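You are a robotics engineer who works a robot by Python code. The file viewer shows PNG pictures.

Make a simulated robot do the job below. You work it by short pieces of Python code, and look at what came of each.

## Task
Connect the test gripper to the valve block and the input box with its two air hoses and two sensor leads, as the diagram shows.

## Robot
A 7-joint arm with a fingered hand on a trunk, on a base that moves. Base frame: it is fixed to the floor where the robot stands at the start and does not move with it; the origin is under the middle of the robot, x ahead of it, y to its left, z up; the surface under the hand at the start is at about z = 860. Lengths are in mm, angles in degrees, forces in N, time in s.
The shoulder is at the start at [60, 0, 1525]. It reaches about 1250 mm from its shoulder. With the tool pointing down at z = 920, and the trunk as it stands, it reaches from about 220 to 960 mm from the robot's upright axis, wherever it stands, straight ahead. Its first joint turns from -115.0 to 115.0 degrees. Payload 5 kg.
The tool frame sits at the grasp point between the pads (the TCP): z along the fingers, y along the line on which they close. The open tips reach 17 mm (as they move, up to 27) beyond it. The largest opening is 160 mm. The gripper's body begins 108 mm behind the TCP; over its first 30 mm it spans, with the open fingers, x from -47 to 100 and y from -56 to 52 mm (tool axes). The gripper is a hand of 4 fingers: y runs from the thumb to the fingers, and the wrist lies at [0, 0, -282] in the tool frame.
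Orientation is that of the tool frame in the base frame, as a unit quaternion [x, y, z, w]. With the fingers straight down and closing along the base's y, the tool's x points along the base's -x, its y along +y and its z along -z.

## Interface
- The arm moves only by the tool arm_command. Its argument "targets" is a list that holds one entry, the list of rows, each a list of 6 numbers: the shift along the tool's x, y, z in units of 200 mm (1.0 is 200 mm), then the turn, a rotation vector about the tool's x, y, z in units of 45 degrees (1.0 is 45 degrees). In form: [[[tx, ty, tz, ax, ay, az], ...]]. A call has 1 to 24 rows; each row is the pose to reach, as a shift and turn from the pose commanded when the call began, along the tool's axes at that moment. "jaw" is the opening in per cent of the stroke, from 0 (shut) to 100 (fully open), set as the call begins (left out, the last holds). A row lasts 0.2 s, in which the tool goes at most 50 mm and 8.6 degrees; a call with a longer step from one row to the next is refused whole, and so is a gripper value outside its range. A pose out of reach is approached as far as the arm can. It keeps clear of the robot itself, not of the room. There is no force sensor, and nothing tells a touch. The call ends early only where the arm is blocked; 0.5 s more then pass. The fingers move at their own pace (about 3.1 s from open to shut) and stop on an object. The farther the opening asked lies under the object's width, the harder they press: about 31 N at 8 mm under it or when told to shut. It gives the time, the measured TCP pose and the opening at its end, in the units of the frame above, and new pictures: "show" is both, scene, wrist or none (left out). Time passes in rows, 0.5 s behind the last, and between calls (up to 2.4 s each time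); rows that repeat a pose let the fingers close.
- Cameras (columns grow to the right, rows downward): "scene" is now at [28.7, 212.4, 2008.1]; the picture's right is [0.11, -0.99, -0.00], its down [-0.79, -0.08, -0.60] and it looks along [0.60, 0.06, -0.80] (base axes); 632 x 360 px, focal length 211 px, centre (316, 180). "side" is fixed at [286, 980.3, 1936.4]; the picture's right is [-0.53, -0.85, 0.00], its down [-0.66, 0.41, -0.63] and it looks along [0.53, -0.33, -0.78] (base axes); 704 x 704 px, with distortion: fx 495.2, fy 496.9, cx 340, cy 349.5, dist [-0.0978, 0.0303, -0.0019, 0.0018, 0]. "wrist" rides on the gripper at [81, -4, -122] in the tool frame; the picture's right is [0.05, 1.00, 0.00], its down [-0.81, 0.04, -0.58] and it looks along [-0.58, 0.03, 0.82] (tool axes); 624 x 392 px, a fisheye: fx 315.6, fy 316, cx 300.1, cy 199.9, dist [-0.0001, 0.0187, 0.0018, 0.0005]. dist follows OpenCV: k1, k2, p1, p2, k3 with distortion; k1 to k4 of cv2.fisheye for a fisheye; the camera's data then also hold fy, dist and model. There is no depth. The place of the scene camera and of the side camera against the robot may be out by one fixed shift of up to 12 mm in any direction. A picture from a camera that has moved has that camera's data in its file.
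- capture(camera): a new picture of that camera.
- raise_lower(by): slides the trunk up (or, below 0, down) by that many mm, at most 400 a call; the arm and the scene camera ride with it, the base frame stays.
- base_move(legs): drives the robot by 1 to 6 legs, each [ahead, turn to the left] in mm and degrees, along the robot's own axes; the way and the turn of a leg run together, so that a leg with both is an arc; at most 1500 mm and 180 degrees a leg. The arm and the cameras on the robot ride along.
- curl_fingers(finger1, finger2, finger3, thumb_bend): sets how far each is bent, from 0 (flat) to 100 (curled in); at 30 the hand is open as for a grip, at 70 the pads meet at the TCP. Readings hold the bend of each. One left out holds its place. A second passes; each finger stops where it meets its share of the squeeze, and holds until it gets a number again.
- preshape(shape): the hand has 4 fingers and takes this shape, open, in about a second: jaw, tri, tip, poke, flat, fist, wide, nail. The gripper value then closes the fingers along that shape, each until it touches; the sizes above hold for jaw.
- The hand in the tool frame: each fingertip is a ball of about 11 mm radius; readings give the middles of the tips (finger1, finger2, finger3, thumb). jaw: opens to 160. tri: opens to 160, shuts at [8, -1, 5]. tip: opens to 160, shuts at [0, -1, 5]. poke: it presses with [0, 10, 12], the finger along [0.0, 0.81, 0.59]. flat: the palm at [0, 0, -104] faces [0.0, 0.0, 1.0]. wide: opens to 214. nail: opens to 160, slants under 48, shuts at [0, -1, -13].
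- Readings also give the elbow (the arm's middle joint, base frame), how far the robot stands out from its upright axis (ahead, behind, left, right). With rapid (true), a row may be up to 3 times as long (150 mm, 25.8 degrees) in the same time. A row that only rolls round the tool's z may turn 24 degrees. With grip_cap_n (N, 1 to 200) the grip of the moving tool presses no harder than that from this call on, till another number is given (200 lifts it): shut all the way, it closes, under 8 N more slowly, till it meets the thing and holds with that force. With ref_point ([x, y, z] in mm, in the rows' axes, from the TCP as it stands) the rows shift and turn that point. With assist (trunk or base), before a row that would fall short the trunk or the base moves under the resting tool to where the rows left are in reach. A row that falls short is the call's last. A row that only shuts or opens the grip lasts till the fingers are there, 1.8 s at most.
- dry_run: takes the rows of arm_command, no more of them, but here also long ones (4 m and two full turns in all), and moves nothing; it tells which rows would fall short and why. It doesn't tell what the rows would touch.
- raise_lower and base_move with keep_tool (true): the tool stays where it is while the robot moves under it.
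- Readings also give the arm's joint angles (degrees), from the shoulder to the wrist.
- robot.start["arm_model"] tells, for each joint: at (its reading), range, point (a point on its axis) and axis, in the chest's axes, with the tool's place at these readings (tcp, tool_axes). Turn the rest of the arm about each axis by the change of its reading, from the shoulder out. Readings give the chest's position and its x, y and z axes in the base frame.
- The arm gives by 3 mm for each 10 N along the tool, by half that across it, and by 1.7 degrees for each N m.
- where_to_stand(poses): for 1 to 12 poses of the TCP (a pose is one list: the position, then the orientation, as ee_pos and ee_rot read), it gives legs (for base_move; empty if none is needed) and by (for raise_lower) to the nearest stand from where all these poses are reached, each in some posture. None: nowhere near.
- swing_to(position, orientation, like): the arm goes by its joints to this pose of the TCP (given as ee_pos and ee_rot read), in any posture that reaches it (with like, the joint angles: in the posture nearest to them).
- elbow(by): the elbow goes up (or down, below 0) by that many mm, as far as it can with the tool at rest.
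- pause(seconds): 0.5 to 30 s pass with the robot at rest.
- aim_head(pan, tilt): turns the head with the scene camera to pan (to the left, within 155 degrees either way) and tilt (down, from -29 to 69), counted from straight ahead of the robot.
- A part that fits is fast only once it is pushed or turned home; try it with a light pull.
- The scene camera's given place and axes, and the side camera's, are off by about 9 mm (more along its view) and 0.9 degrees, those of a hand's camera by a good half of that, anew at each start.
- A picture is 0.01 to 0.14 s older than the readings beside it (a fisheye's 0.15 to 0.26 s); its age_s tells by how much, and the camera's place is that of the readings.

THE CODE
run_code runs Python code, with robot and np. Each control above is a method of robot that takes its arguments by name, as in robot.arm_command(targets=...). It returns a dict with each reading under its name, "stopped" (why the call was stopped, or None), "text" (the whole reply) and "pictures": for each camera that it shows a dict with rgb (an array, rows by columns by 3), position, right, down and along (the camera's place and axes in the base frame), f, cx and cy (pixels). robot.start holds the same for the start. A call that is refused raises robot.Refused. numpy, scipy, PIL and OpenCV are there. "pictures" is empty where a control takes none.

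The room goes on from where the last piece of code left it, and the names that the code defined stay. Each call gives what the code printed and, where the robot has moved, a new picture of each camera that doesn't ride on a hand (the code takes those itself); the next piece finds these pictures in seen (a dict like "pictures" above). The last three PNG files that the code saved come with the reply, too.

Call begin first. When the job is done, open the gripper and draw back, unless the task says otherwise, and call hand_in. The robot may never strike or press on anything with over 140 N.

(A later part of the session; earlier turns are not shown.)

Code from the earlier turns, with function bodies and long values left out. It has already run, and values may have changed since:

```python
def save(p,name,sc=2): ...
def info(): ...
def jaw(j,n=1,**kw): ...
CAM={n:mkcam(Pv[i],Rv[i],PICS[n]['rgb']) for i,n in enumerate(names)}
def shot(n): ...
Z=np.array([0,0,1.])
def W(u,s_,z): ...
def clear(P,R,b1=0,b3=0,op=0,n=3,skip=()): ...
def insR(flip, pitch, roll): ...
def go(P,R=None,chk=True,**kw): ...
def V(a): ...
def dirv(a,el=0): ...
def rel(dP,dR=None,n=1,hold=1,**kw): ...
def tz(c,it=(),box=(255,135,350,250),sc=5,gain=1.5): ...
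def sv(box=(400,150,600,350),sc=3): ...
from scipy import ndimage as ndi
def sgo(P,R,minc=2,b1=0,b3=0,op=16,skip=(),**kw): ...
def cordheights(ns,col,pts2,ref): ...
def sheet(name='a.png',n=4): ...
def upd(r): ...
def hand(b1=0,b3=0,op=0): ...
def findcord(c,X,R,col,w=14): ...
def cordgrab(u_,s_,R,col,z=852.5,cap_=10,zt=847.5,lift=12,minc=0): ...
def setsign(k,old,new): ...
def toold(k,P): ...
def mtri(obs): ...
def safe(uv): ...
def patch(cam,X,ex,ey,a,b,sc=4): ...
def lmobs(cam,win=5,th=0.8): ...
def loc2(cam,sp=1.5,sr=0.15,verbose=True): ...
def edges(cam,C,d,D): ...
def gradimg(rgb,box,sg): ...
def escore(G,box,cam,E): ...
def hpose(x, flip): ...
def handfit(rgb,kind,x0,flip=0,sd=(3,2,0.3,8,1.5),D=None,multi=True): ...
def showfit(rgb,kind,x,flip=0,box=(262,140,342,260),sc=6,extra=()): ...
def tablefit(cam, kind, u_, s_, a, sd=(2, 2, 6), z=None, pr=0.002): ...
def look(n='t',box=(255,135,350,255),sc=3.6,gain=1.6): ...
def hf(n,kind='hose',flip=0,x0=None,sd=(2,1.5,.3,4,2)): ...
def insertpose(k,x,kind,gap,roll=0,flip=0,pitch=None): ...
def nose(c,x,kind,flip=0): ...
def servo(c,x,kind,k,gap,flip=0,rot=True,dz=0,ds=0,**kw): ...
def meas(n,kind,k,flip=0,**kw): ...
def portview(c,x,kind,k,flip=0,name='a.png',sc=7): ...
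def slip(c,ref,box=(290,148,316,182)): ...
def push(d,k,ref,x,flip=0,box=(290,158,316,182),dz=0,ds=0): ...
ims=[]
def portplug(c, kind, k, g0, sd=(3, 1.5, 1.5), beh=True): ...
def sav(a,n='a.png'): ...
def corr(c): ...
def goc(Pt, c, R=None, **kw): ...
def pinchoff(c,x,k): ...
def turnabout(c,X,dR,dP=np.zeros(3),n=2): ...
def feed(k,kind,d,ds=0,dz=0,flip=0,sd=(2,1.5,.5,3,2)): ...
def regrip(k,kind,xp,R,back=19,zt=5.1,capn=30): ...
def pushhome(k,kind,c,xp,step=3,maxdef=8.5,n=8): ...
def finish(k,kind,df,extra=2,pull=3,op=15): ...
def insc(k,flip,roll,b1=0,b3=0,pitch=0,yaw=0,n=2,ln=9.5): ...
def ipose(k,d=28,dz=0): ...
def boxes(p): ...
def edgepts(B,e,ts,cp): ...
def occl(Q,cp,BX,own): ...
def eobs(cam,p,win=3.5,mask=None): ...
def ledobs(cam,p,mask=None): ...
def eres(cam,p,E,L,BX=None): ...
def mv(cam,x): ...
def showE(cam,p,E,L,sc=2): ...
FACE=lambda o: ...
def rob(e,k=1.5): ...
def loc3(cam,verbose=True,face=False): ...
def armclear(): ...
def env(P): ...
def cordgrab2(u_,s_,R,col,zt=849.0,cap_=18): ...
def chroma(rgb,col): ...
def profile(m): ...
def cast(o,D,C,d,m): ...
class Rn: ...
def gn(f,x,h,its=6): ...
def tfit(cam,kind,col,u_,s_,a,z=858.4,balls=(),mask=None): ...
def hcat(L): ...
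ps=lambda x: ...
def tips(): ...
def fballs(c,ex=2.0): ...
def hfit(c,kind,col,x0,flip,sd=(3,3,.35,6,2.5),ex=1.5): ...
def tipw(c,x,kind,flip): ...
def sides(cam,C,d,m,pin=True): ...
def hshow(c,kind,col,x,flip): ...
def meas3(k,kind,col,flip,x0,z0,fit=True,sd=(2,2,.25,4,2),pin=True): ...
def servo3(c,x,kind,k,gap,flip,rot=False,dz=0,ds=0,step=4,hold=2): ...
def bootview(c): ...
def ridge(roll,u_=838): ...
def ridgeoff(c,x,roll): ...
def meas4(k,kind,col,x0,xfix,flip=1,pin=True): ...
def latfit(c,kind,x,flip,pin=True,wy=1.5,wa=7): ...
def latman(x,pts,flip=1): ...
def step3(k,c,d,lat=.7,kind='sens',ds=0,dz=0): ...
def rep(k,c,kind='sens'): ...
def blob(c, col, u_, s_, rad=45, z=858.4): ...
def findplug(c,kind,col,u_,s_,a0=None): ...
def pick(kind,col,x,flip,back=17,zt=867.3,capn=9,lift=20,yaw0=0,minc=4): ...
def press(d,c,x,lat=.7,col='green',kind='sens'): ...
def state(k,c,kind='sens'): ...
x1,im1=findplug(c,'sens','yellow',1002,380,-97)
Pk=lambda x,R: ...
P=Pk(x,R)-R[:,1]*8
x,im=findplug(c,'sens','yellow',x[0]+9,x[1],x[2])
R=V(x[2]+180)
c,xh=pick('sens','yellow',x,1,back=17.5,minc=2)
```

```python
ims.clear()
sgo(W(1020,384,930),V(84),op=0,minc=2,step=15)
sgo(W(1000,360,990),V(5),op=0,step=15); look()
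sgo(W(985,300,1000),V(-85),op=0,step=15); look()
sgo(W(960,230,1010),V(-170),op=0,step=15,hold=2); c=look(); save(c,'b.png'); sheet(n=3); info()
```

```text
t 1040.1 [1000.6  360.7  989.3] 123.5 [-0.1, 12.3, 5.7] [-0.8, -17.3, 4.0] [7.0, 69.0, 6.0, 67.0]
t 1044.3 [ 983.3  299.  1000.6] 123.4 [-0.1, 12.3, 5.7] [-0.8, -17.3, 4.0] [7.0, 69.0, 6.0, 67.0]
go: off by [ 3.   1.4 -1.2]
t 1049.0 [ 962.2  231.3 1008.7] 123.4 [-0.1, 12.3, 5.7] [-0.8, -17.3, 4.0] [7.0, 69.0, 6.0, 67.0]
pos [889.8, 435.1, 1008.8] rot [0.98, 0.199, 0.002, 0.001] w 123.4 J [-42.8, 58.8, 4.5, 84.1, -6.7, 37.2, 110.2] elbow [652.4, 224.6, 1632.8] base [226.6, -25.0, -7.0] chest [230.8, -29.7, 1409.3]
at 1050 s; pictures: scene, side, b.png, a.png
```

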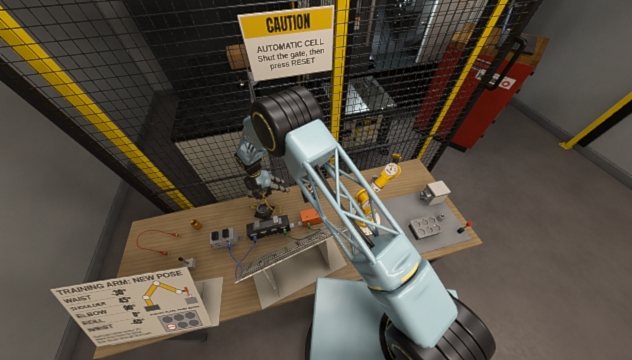

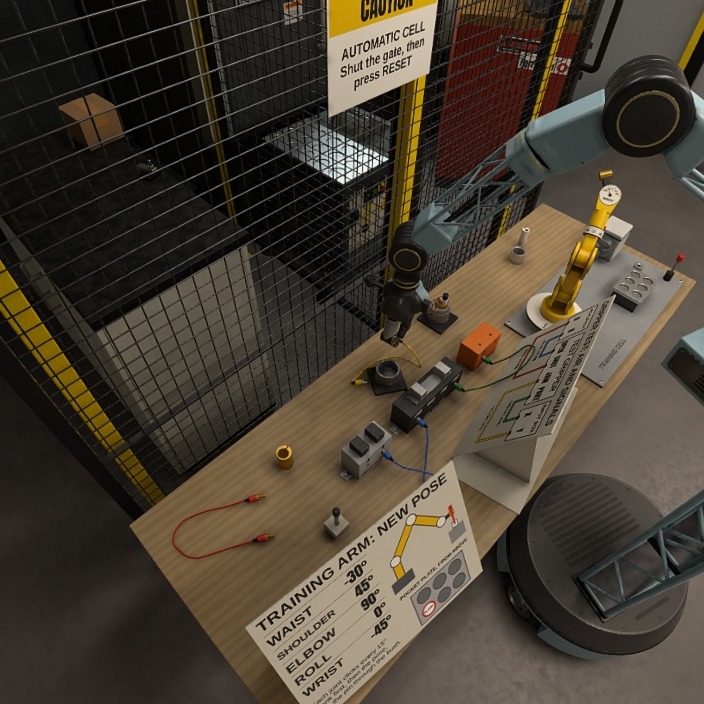

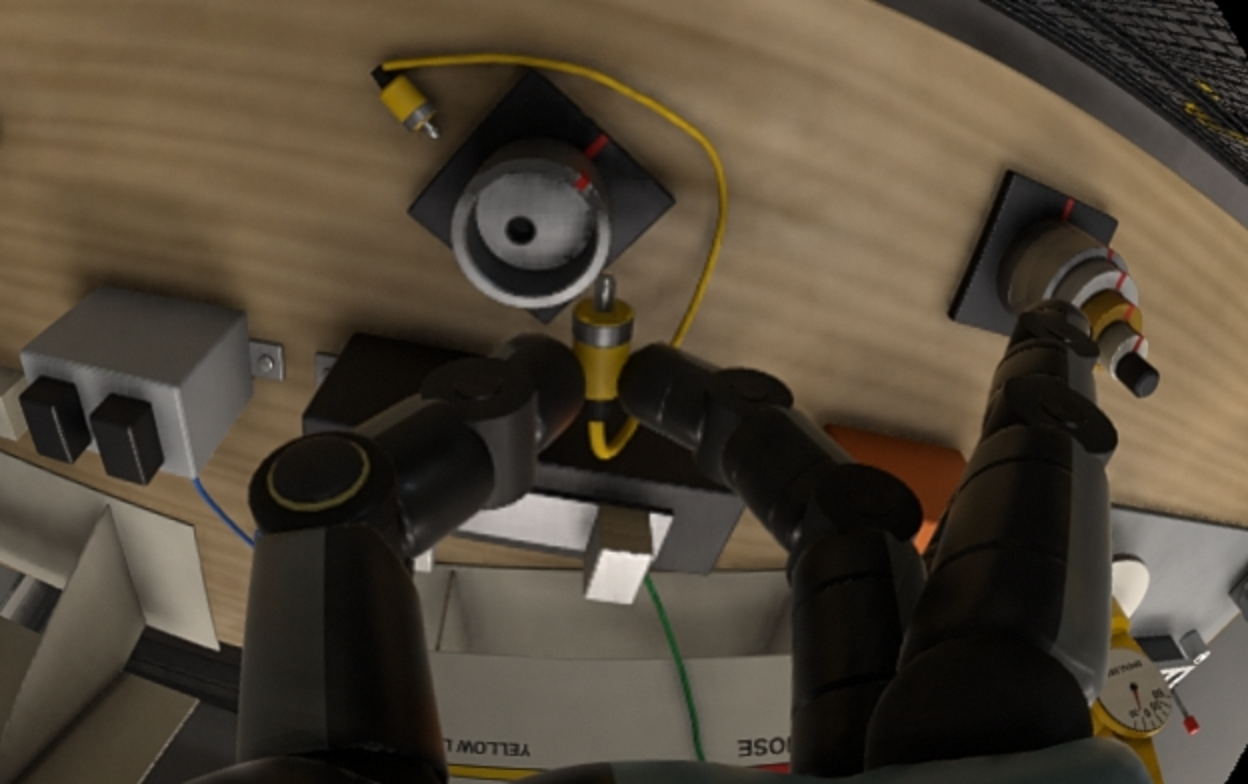

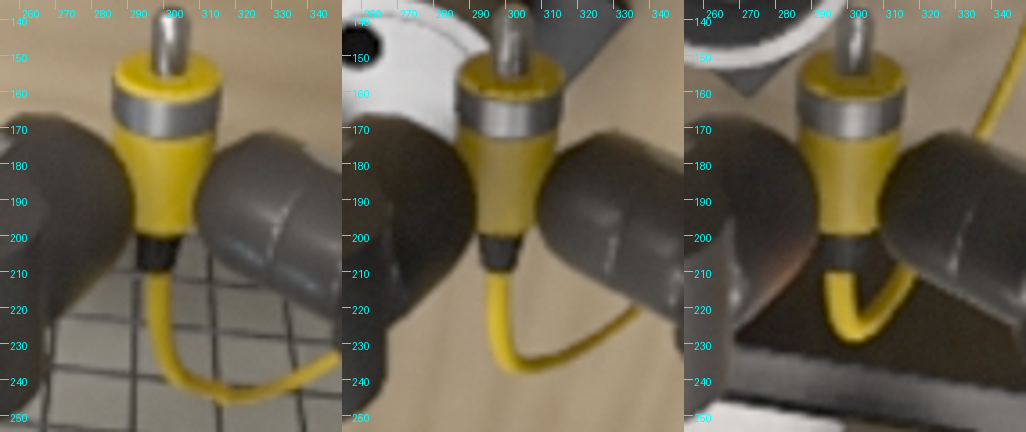

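```python
ims.clear()
RR=33; Xr,nr=ridge(RR); Rr=insR(1,0,RR)
sgo(W(930,130,1010),insR(1,0,20),op=0,step=15); look()
sgo(Xr+45*nr-Rr@np.array([0,.3,10.5]),Rr,op=0,step=15,hold=2); c=look(); save(c,'b.png'); info(); print(armclear())
sav(sv((330,250,530,450),4))
```

```text
t 1053.2 [ 929.   130.7 1009. ] 123.0 [-0.1, 12.3, 5.7] [-0.8, -17.3, 4.0] [7.0, 69.0, 6.0, 67.0]
t 1055.5 [837.3 105.1 984.4] 123.0 [-0.1, 12.3, 5.7] [-0.8, -17.3, 4.0] [7.0, 69.0, 6.0, 67.0]
pos [794.3, 285.2, 984.5] rot [0.952, 0.106, 0.031, 0.285] w 123.0 J [-66.8, 61.2, -18.9, 98.2, -15.5, 42.8, 137.7] elbow [530.5, 348.7, 1613.7] base [226.6, -25.0, -7.0] chest [230.9, -29.8, 1409.8]
[(178.0, 'jaws'), (184.0, 'sign')]
at 1055 s; pictures: scene, side, b.png, a.png
```

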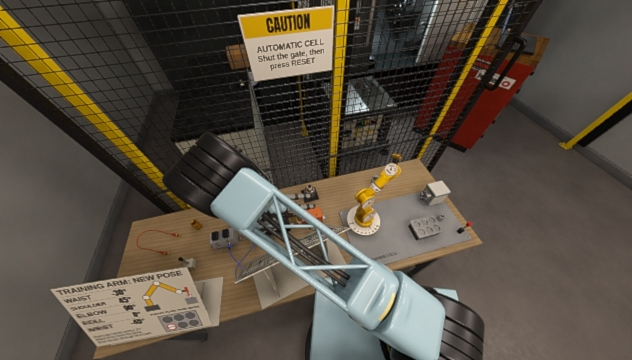

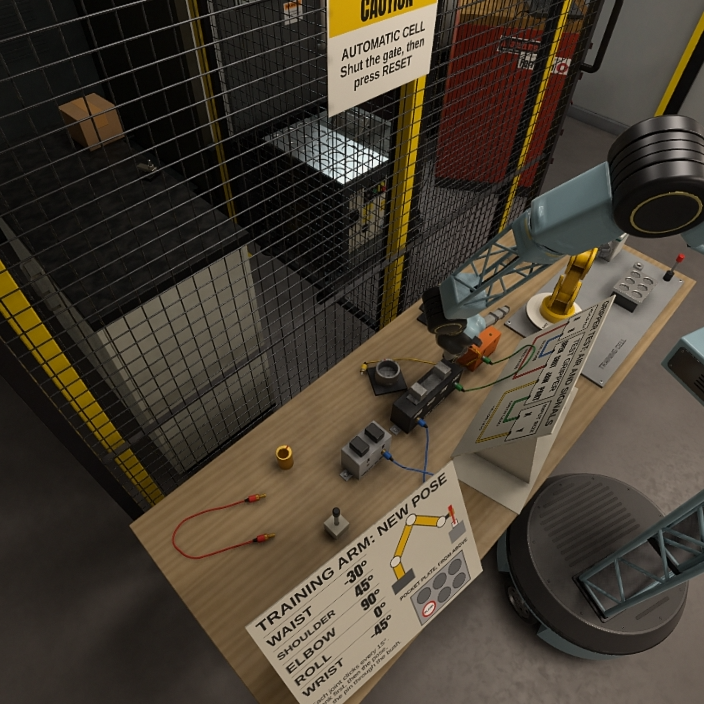

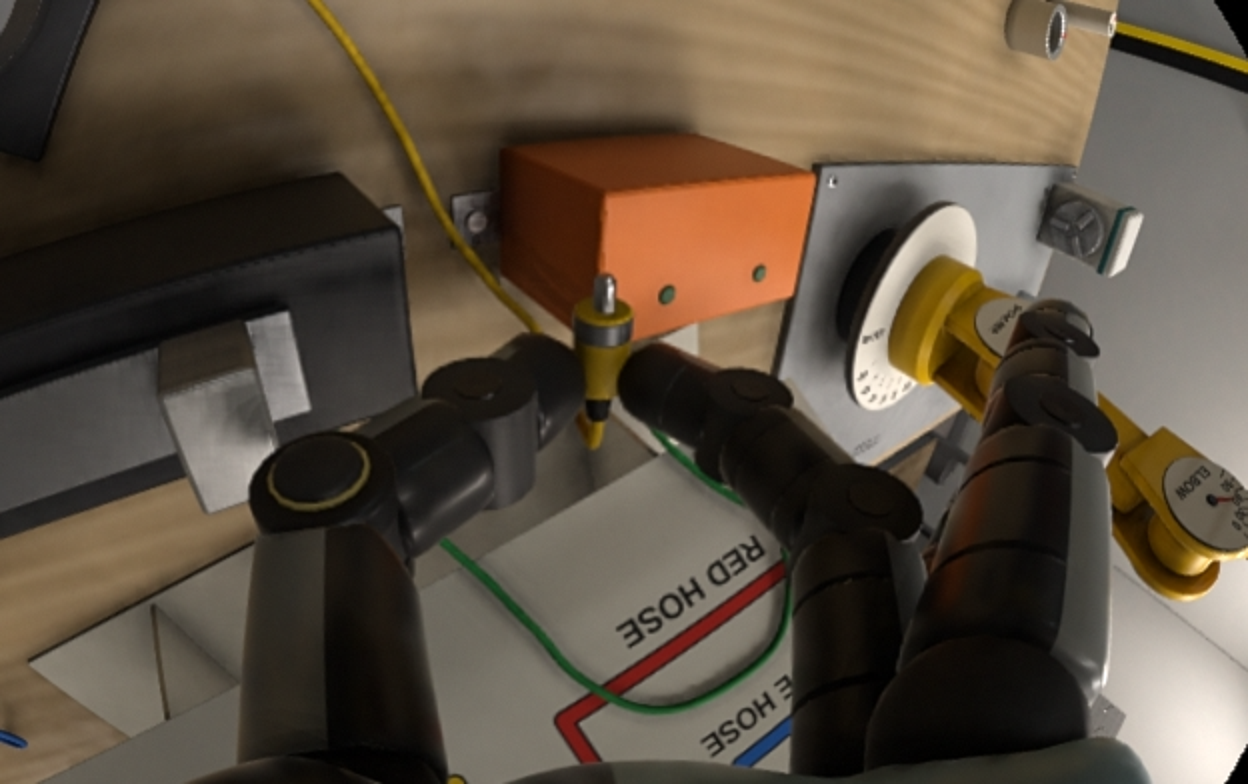

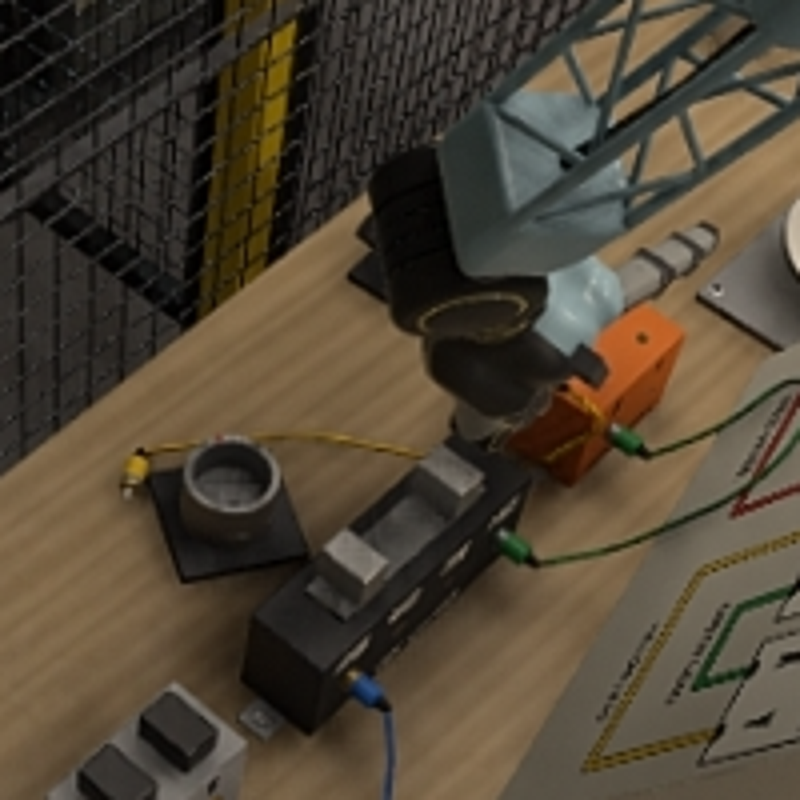

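```python
ims.clear()
c0=CAM['pk']; xh0=latfit(c0,'sens',np.array(xh),1,True); print(xh0)
sgo(Xr+18*nr-Rr@np.array([0,.3,10.5]),Rr,op=0,step=10,hold=2,minc=-5)
c,xh=meas3('X','sens','yellow',1,xh0,11.2,fit=False); print(ridgeoff(c,xh,RR)[0])
x1,im=hfit(c,'sens','yellow',xh0,1,sd=(.15,2,3,4,2)); ims.append(hshow(c,'sens','yellow',x1,1)); sav(hcat(ims)); save(c,'b.png')
```

```text
   lat [17.28, -0.73, 11.24, -0.8, 0.91] 0.57
[17.3 -0.7 11.2 -0.8  0.9]
loc3 dP [ 0.6  0.6 -0.9] sd [0.14, 0.07, 0.12] dR [0.07, 0.03, -0.21] n 63 chi 0.5
   1056.6 tip-port [54.39, 44.19, 57.92] dir [1.  0.3]
[ 0.2  2.4 17.1]
   hfit [17.51, -1.29, 11.43, 1.83, 2.6] 357.5
at 1057 s; pictures: scene, side, a.png, b.png
```

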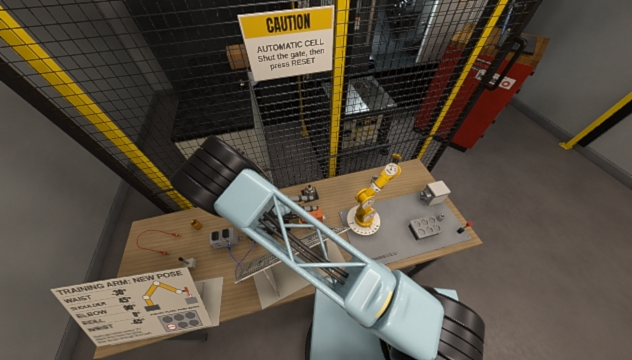

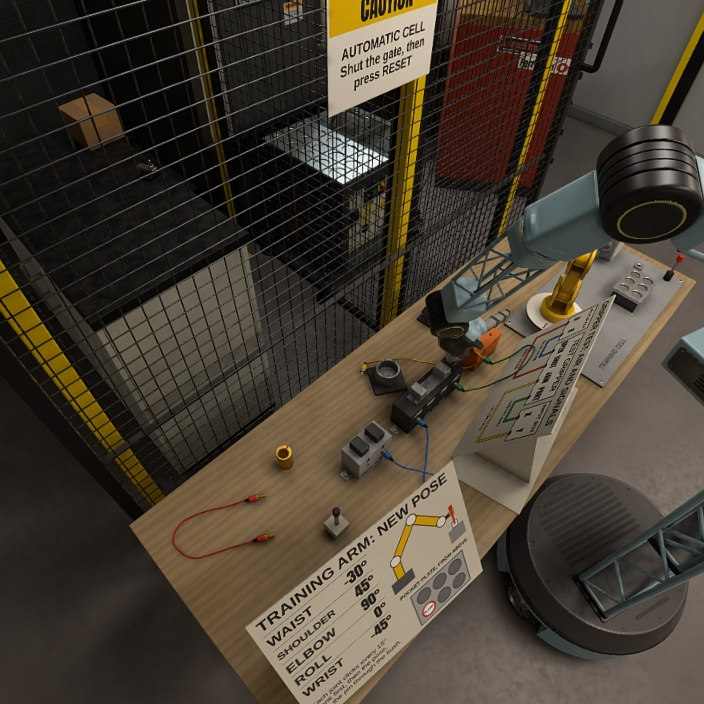

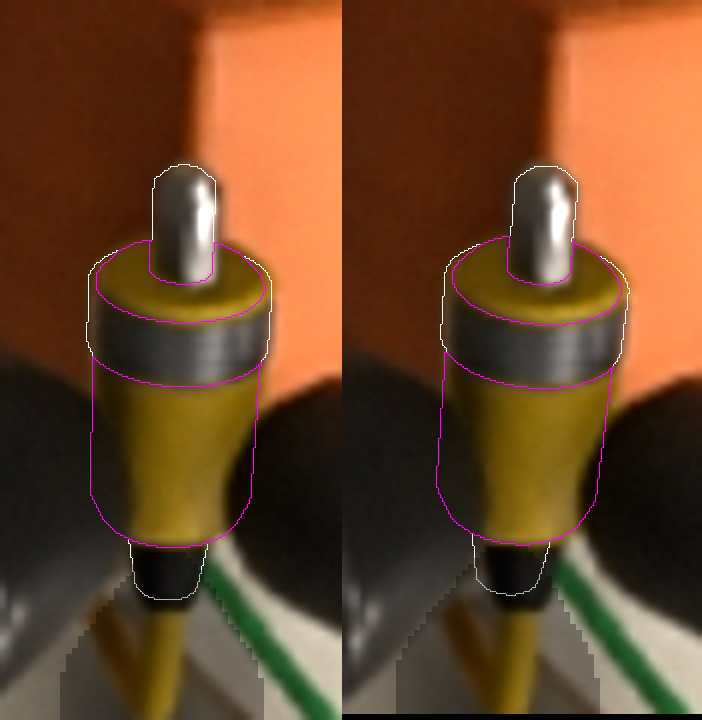

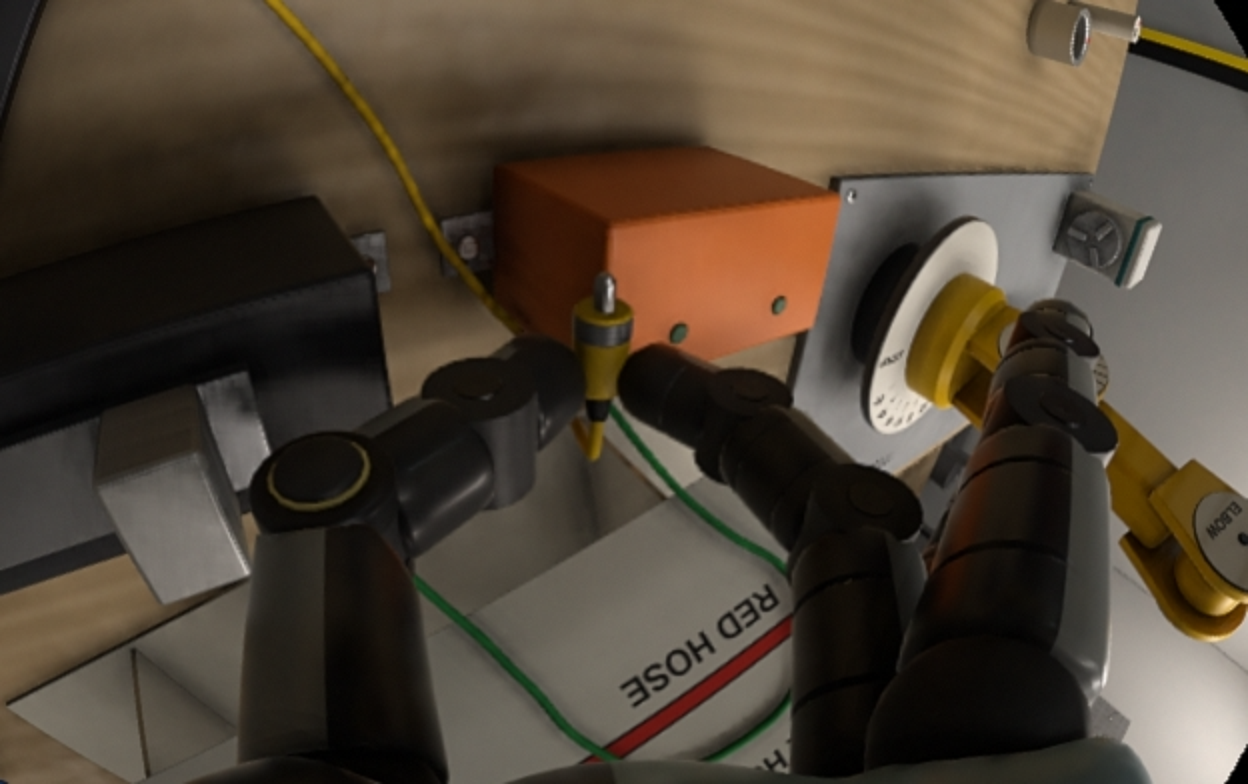

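```python
_chroma0=chroma
def chroma(rgb,col):
    if col!='yellow': return _chroma0(rgb,col)
    f=rgb.astype(np.float32); r,g,b=f[...,0],f[...,1],f[...,2]; L=ndi.gaussian_filter(f.max(2),0.5)+6
    return np.clip((((g-b)-0.5*(r-g))/L-0.12)/0.36,0,1)
ims.clear()
xa,im=hfit(CAM['pk'],'sens','yellow',xh0,1,sd=(3,2,.3,4,2)); xb,im=hfit(c,'sens','yellow',xh0,1,sd=(3,2,.3,4,2))
xh0=np.array(xb); xh=np.array(xb)
c,xh,zc=press(11,c,xh,lat=1,col='yellow')
c,xh,zc=press(4,c,xh,lat=.8,col='yellow')
c,xh,zc=press(3,c,xh,col='yellow')
sheet(n=3)
```

```text
hfit [17.93, -0.91, 10.85, 0.93, 2.81] 24.9
   hfit [17.04, -0.07, 11.28, -0.98, 0.89] 55.5
m 1057.3 [837.5  84.3 953.5] 123.0 [-0.1, 12.3, 5.7] [-0.5, -16.7, 4.3] [7.0, 69.0, 6.0, 67.0]
   hfit [17.07, -0.56, 11.24, 0.37, 0.58] 18.8
   lateral 0.14 z_tool if touching 19.34
m 1058.2 [836.9  80.9 949.6] 123.0 [-0.1, 12.3, 5.7] [-0.5, -16.7, 4.3] [7.0, 69.0, 6.0, 67.0]
   hfit [17.04, -0.56, 11.24, 0.37, 0.58] 9.9
   lateral -0.47 z_tool if touching 14.76
m 1058.9 [837.6  80.3 948.1] 123.0 [-0.1, 12.3, 5.7] [-0.5, -16.7, 4.3] [7.0, 69.0, 6.0, 67.0]
   hfit [17.05, -0.54, 11.23, 0.46, 0.44] 11.1
   lateral 0.24 z_tool if touching 11.85
at 1059 s; pictures: scene, side, a.png
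```

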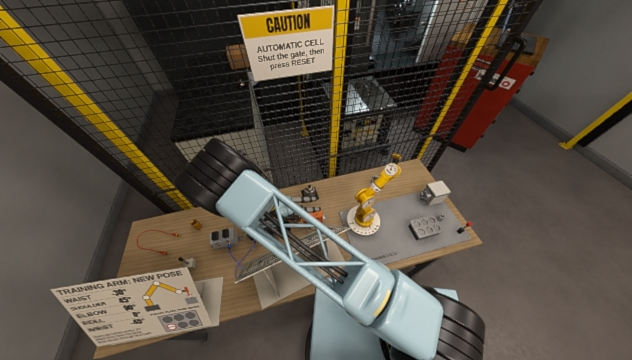

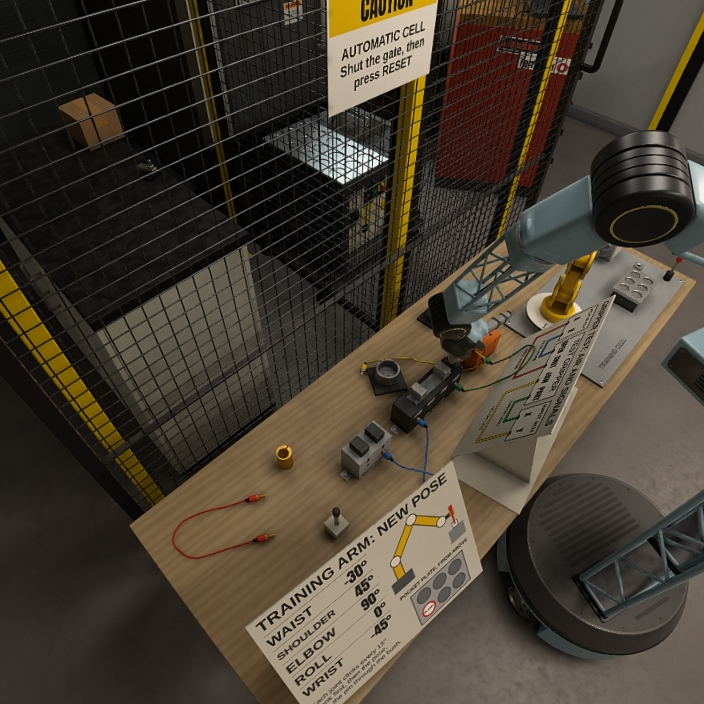

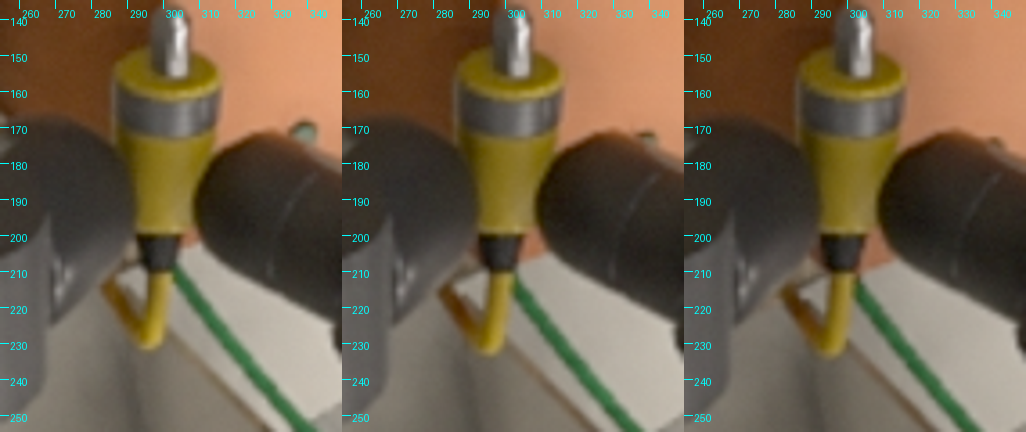

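```python
ims.clear()
for i in range(5):
    c,xh,zc=press(2.7,c,xh,col='yellow')
    if zc<5.8: break
sheet(n=3)
```

```text
m 1059.6 [836.9  79.7 947. ] 122.9 [-0.1, 12.3, 5.7] [-0.5, -16.7, 4.3] [7.0, 69.0, 6.0, 67.0]
   hfit [17.12, -0.35, 10.67, -0.07, 0.24] 11.8
   lateral 0.04 z_tool if touching 10.7
m 1060.3 [837.4  80.1 946.5] 122.5 [-0.1, 12.3, 5.7] [-0.5, -16.7, 4.3] [8.0, 69.0, 6.0, 67.0]
   hfit [17.05, -0.37, 10.45, 0.25, 0.36] 11.4
   lateral -0.06 z_tool if touching 10.16
m 1061.0 [837.7  79.4 945.1] 115.5 [-0.1, 14.2, 5.1] [-0.5, -16.7, 4.3] [13.0, 68.0, 6.0, 67.0]
   hfit [17.02, 0.0, 9.74, 0.48, 0.97] 11.8
   lateral 0.12 z_tool if touching 9.46
m 1061.7 [837.4  79.  944.6] 113.7 [0.2, 14.8, 5.9] [0.7, -15.7, 2.7] [13.0, 68.0, 6.0, 67.0]
   hfit [16.98, 1.07, 9.46, -0.24, 1.24] 14.5
   lateral -0.15 z_tool if touching 8.46
m 1062.4 [837.5  78.2 943.5] 113.2 [0.2, 16.3, 7.1] [0.3, -14.7, 1.6] [13.0, 67.0, 6.0, 67.0]
   hfit [17.05, 1.93, 8.79, -0.03, 1.61] 15.1
   lateral -1.15 z_tool if touching 7.6
at 1062 s; pictures: scene, side, a.png
```

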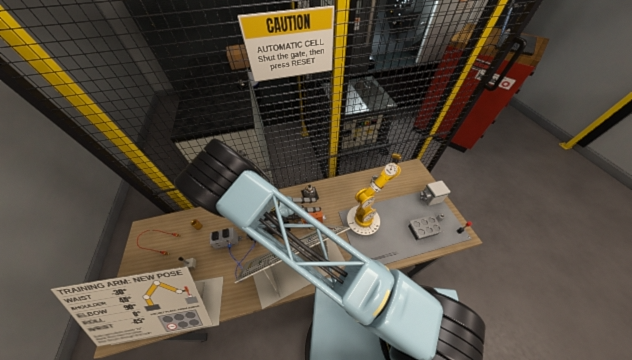

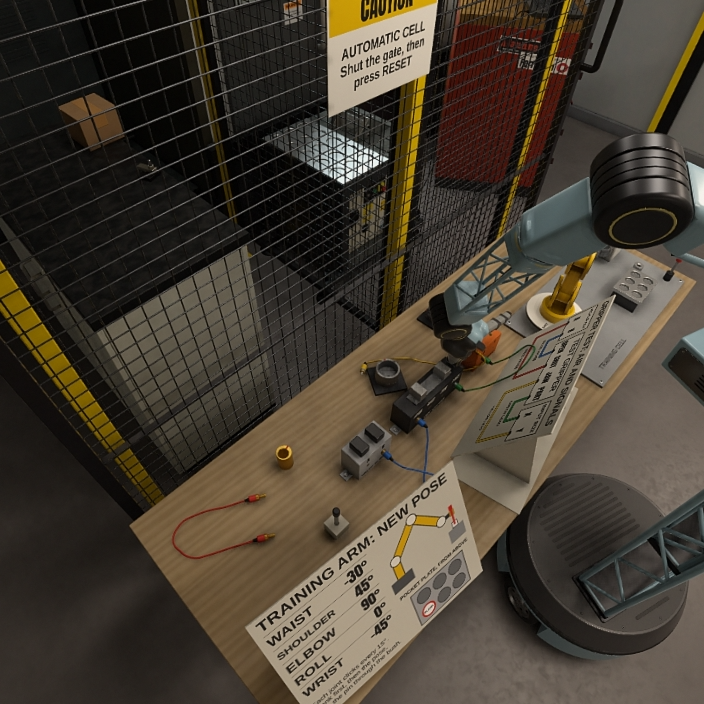

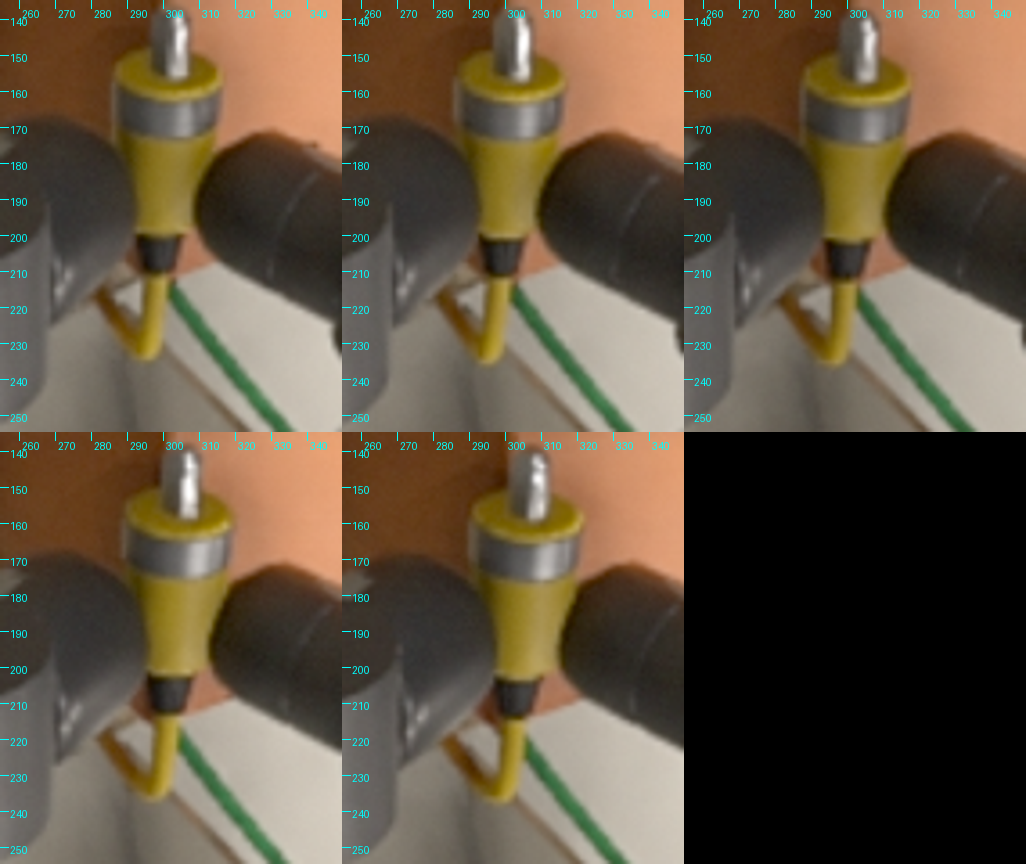

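```python
ims.clear()
for i in range(2):
    c,xh,zc=press(2.5,c,xh,col='yellow')
    if zc<5.6: break
sheet(n=3)
```

```text
m 1063.5 [837.8  73.1 936.6] 115.4 [0.1, 17.7, 7.4] [-0.2, -13.8, 3.1] [11.0, 66.0, 6.0, 68.0]
   hfit [17.04, 4.27, 1.96, 0.32, 3.03] 17.7
   lateral -3.65 z_tool if touching -1.76
at 1063 s; pictures: scene, side, a.png
```

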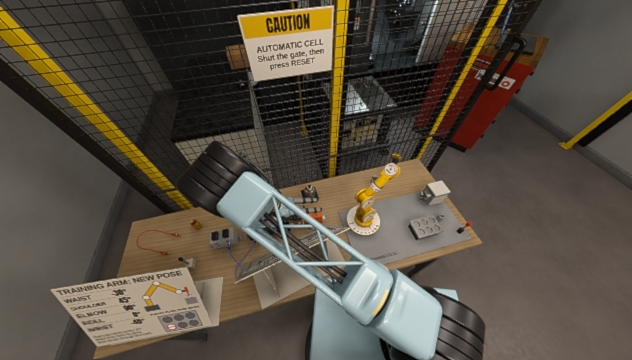

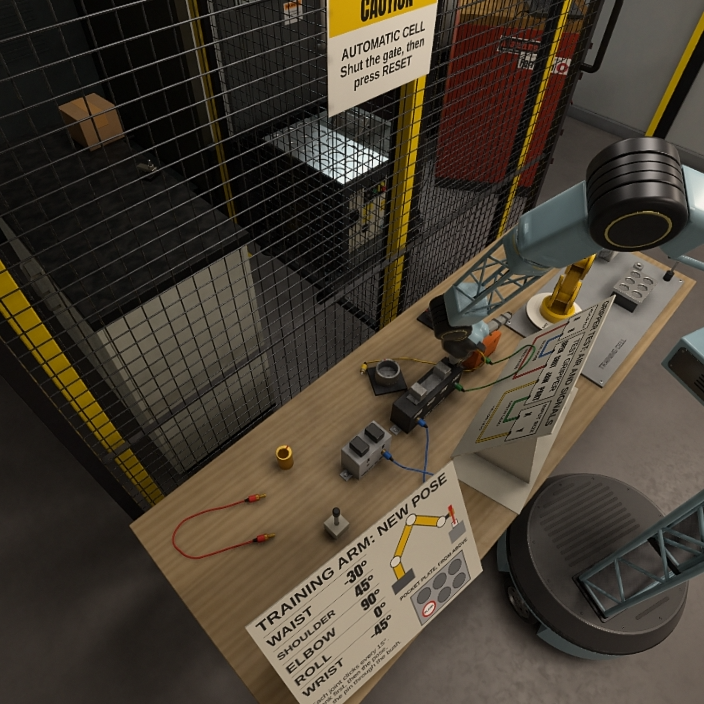

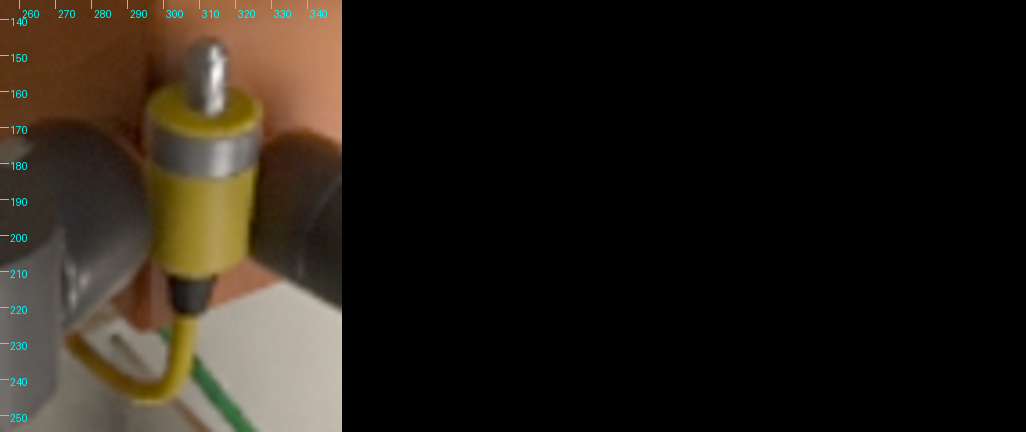

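```python
ims.clear()
rel(4*nr,n=2,hold=2); c=loc3(look('m'),verbose=False)
x1,im=hfit(c,'sens','yellow',[17.05,4.2,1.5,.3,2],1,sd=(.15,2,5,4,3)); 
x2,im=hfit(c,'sens','yellow',[17.05,4.2,1.5,.3,2],1,sd=(3,2,5,4,3)); 
print(ridgeoff(c,x1,RR)[0]); print(fballs(c))
sav(hcat([hshow(c,'sens','yellow',x1,1),hshow(c,'sens','yellow',x2,1)])); sav(tz(c,box=(220,130,390,270),sc=7,gain=2.2),'b.png')
```

```text
m 1064.4 [837.3  74.5 937.2] 112.2 [0.2, 19.2, 7.9] [-0.2, -13.8, 3.1] [14.0, 66.0, 6.0, 68.0]
   hfit [17.01, 5.18, 2.36, -0.53, 3.02] 19.3
   hfit [16.86, 5.19, 2.64, -0.53, 3.11] 19.6
[-0.2 -5.2 -3.2]
[(array([806.1, 235.4, 940.6]), 13.0), (array([806.3, 234.1, 953.3]), 13.5), (array([806.4, 234. , 967.7]), 14.0), (array([799.1, 264.9, 926.7]), 13.0), (array([796.5, 276.7, 930.7]), 13.5), (array([793.6, 289.7, 936.4]), 14.0)]
at 1064 s; pictures: scene, side, a.png, b.png
```

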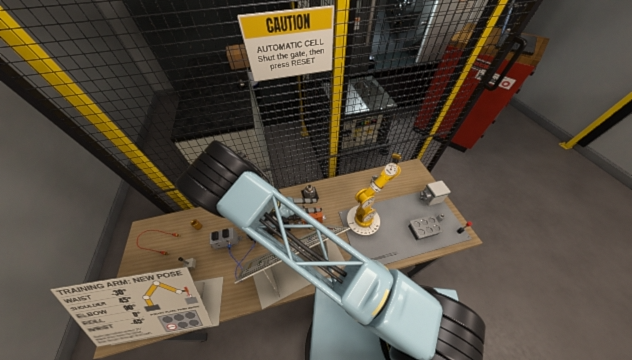

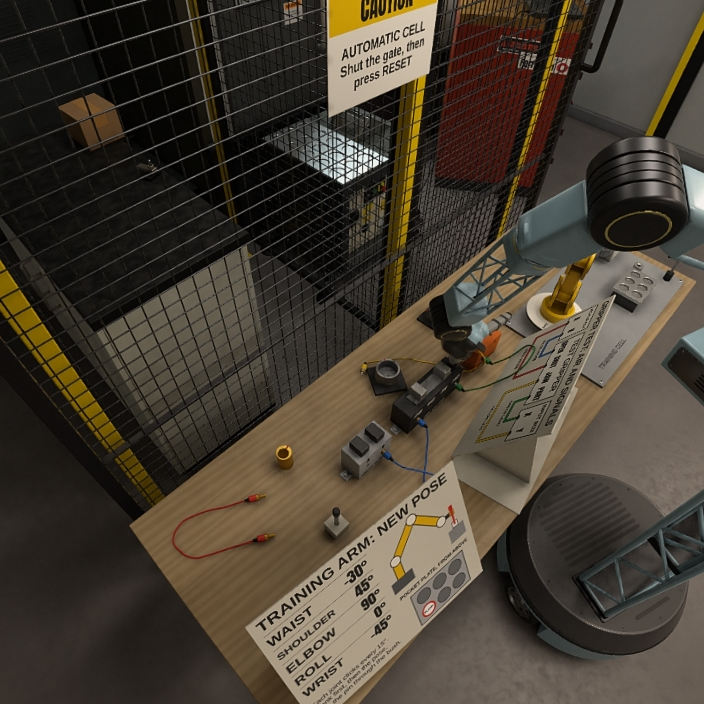

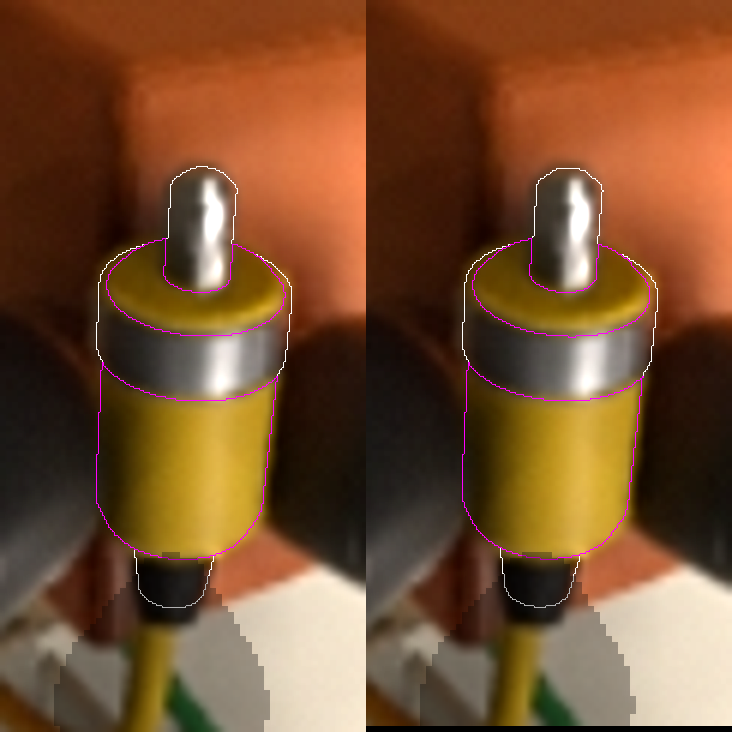

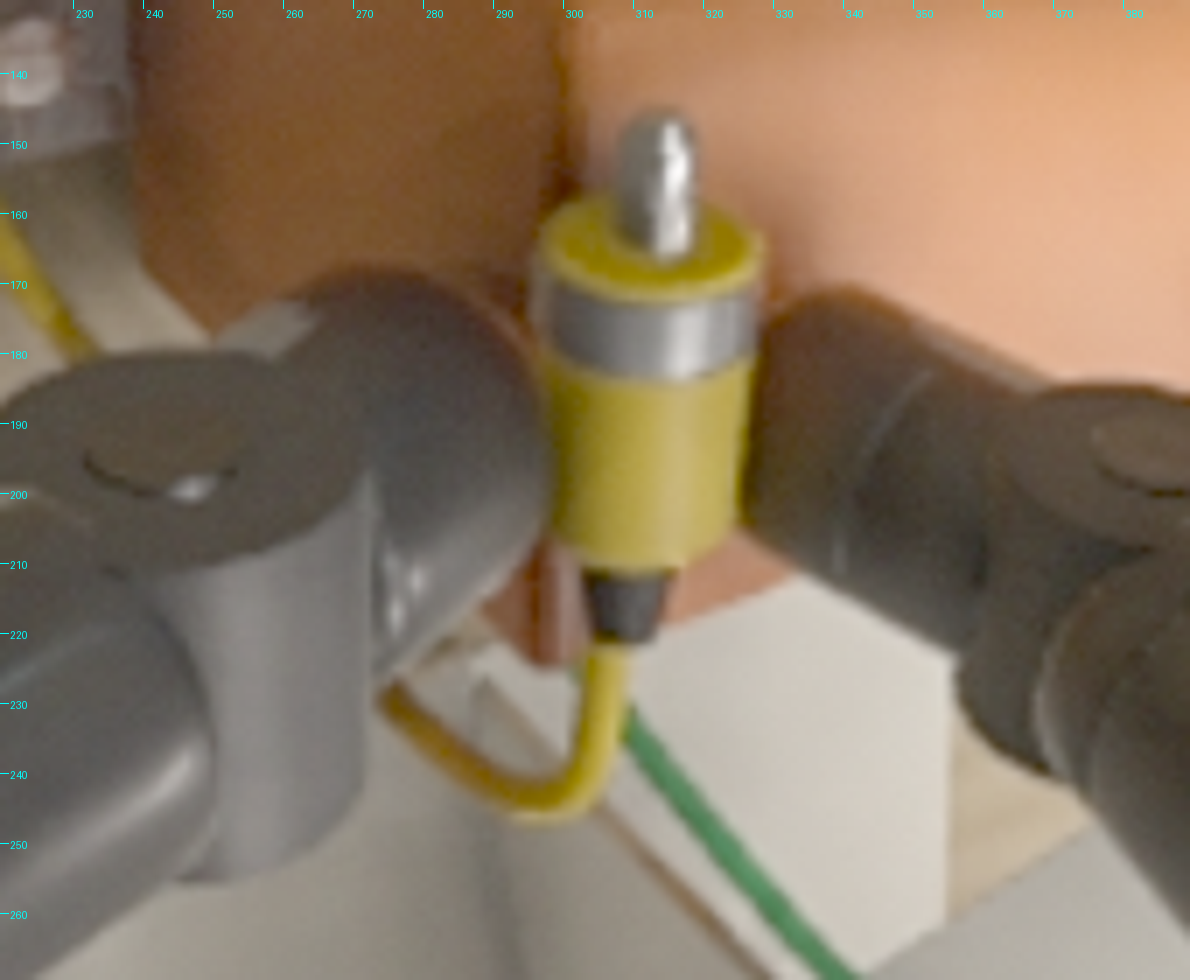

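```python
ims.clear()
for d in (3,3,4):
    rel(d*nr,n=2,hold=2); c=loc3(look('m'),verbose=False)
    x1,im=hfit(c,'sens','yellow',[17.05,4.2,2.3,.3,2],1,sd=(.15,2,5,4,3)); print(ridgeoff(c,x1,RR)[0])
sheet(n=3)
```

```text
m 1065.3 [837.4  76.2 937.8] 113.0 [-0.2, 17.4, 8.7] [0.0, -14.7, 3.1] [14.0, 66.0, 6.0, 68.0]
   hfit [17.05, 4.49, 2.97, -0.34, 3.24] 18.3
[-0.4 -3.1 -1.4]
m 1066.2 [838.4  78.  939.7] 113.0 [-0.2, 17.4, 8.7] [0.0, -14.7, 3.1] [14.0, 66.0, 6.0, 68.0]
   hfit [17.08, 4.42, 2.94, -0.12, 3.28] 15.4
[ 0.1 -2.8  1.5]
m 1067.1 [838.2  81.  943.4] 112.8 [-0.2, 17.4, 8.7] [0.0, -14.7, 3.1] [14.0, 66.0, 6.0, 68.0]
   hfit [17.07, 4.44, 2.83, -0.16, 3.03] 15.6
[ 0.5 -2.7  6.1]
at 1067 s; pictures: scene, side, a.png
```

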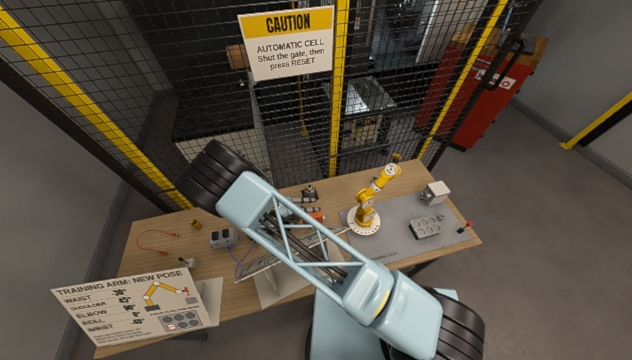

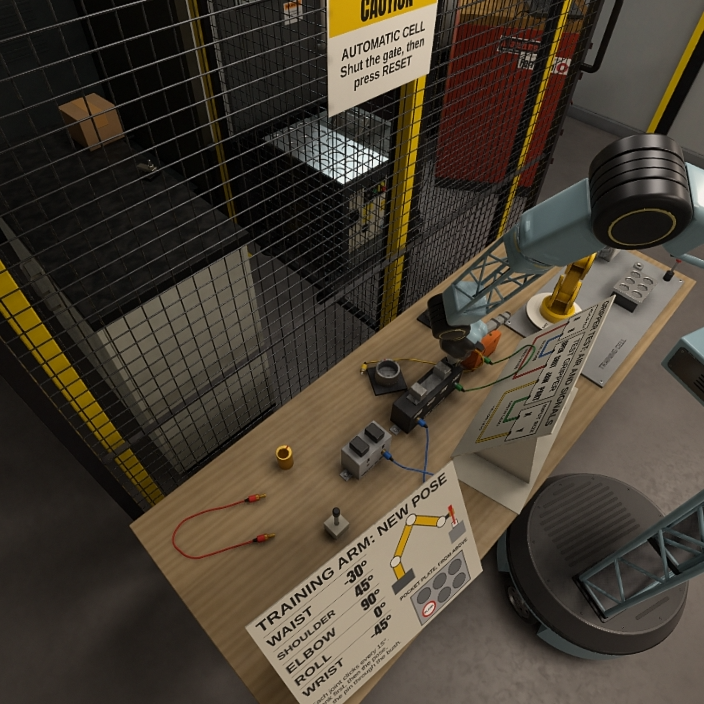

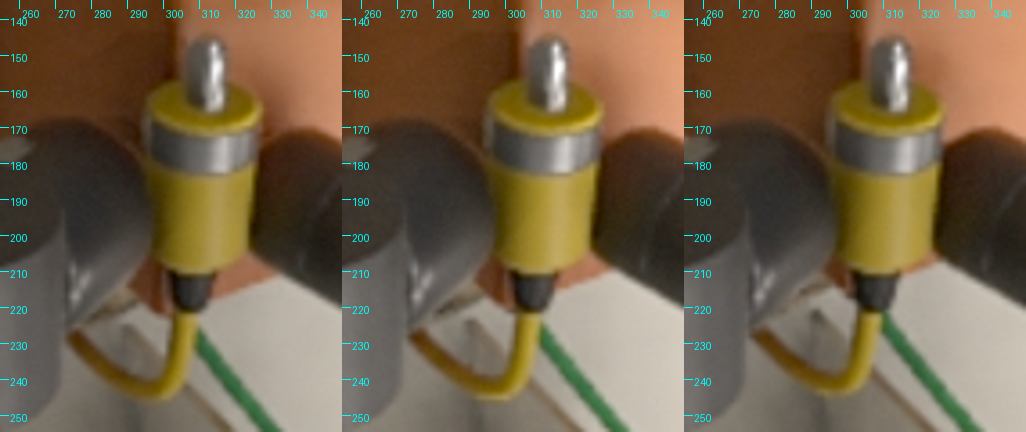

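```python
ims.clear()
def hf2(c,x,col='yellow',kind='sens',flip=1): return hfit(c,kind,col,[x[0],*x[1:]],flip,sd=(.15,2,5,4,3))[0]
jaw(0,1,grip_cap_n=20); upd(robot.curl_fingers(finger1=0,finger3=0)); c=look('m'); x1=hf2(c,x1)
upd(robot.pause(seconds=2)); c=look('m'); x1=hf2(c,x1)
sheet(n=3)
```

```text
m 1068.7 [838.1  81.1 943.4] 123.8 [-0.3, 16.4, 7.5] [-0.3, -14.0, 2.6] [4.0, 67.0, 4.0, 68.0]
   hfit [17.05, 3.41, 1.96, 1.03, 3.11] 16.3
m 1070.7 [838.1  81.1 943.4] 123.7 [-0.3, 16.4, 7.5] [-0.3, -14.0, 2.6] [4.0, 67.0, 4.0, 68.0]
   hfit [17.04, 3.51, 1.99, 0.6, 3.14] 13.1
at 1071 s; pictures: scene, side, a.png
```

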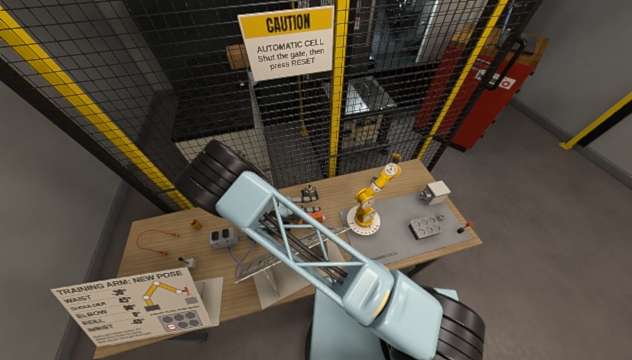

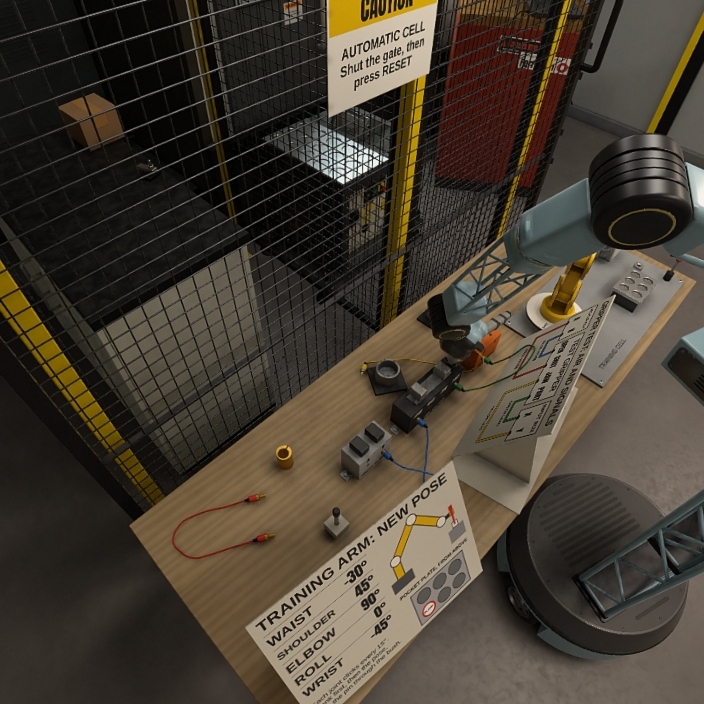

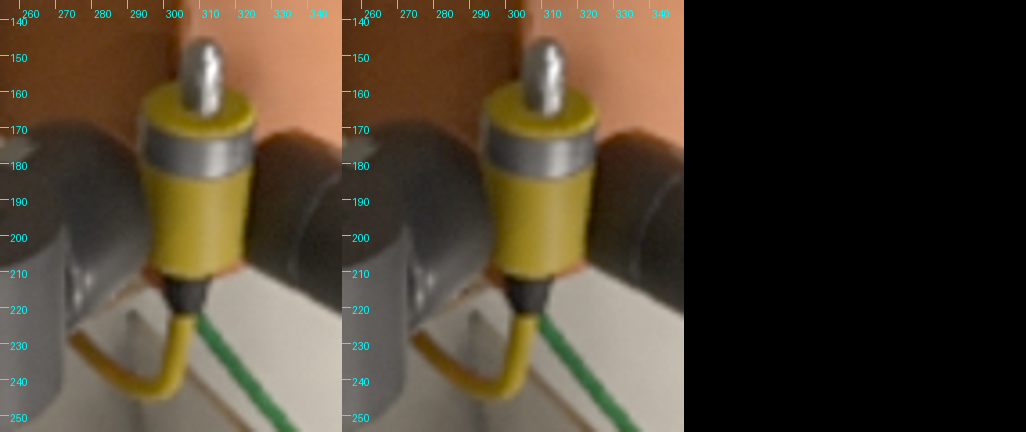

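```python
ims.clear()
jaw(0,1,grip_cap_n=30); upd(robot.curl_fingers(finger1=0,finger3=0)); c=look('m'); x1=hf2(c,x1)
upd(robot.pause(seconds=3)); c=look('m'); x1=hf2(c,x1)
upd(robot.pause(seconds=3)); c=look('m'); x1=hf2(c,x1)
sheet(n=3)
```

```text
m 1072.3 [838.1  81.1 943.4] 129.7 [-0.3, 16.4, 7.5] [-0.3, -14.0, 2.6] [0.0, 67.0, 8.0, 68.0]
   hfit [17.04, 3.23, 1.44, 1.29, 3.58] 16.1
m 1075.3 [838.1  81.1 943.4] 129.8 [-0.3, 16.4, 7.5] [-0.3, -14.0, 2.6] [0.0, 67.0, 8.0, 68.0]
   hfit [17.05, 3.21, 1.27, 1.23, 3.2] 15.8
m 1078.3 [838.1  81.1 943.4] 129.8 [-0.3, 16.4, 7.5] [-0.3, -14.0, 2.6] [0.0, 67.0, 7.0, 68.0]
   hfit [17.08, 3.16, 1.31, 1.4, 3.3] 18.5
at 1078 s; pictures: scene, side, a.png
```

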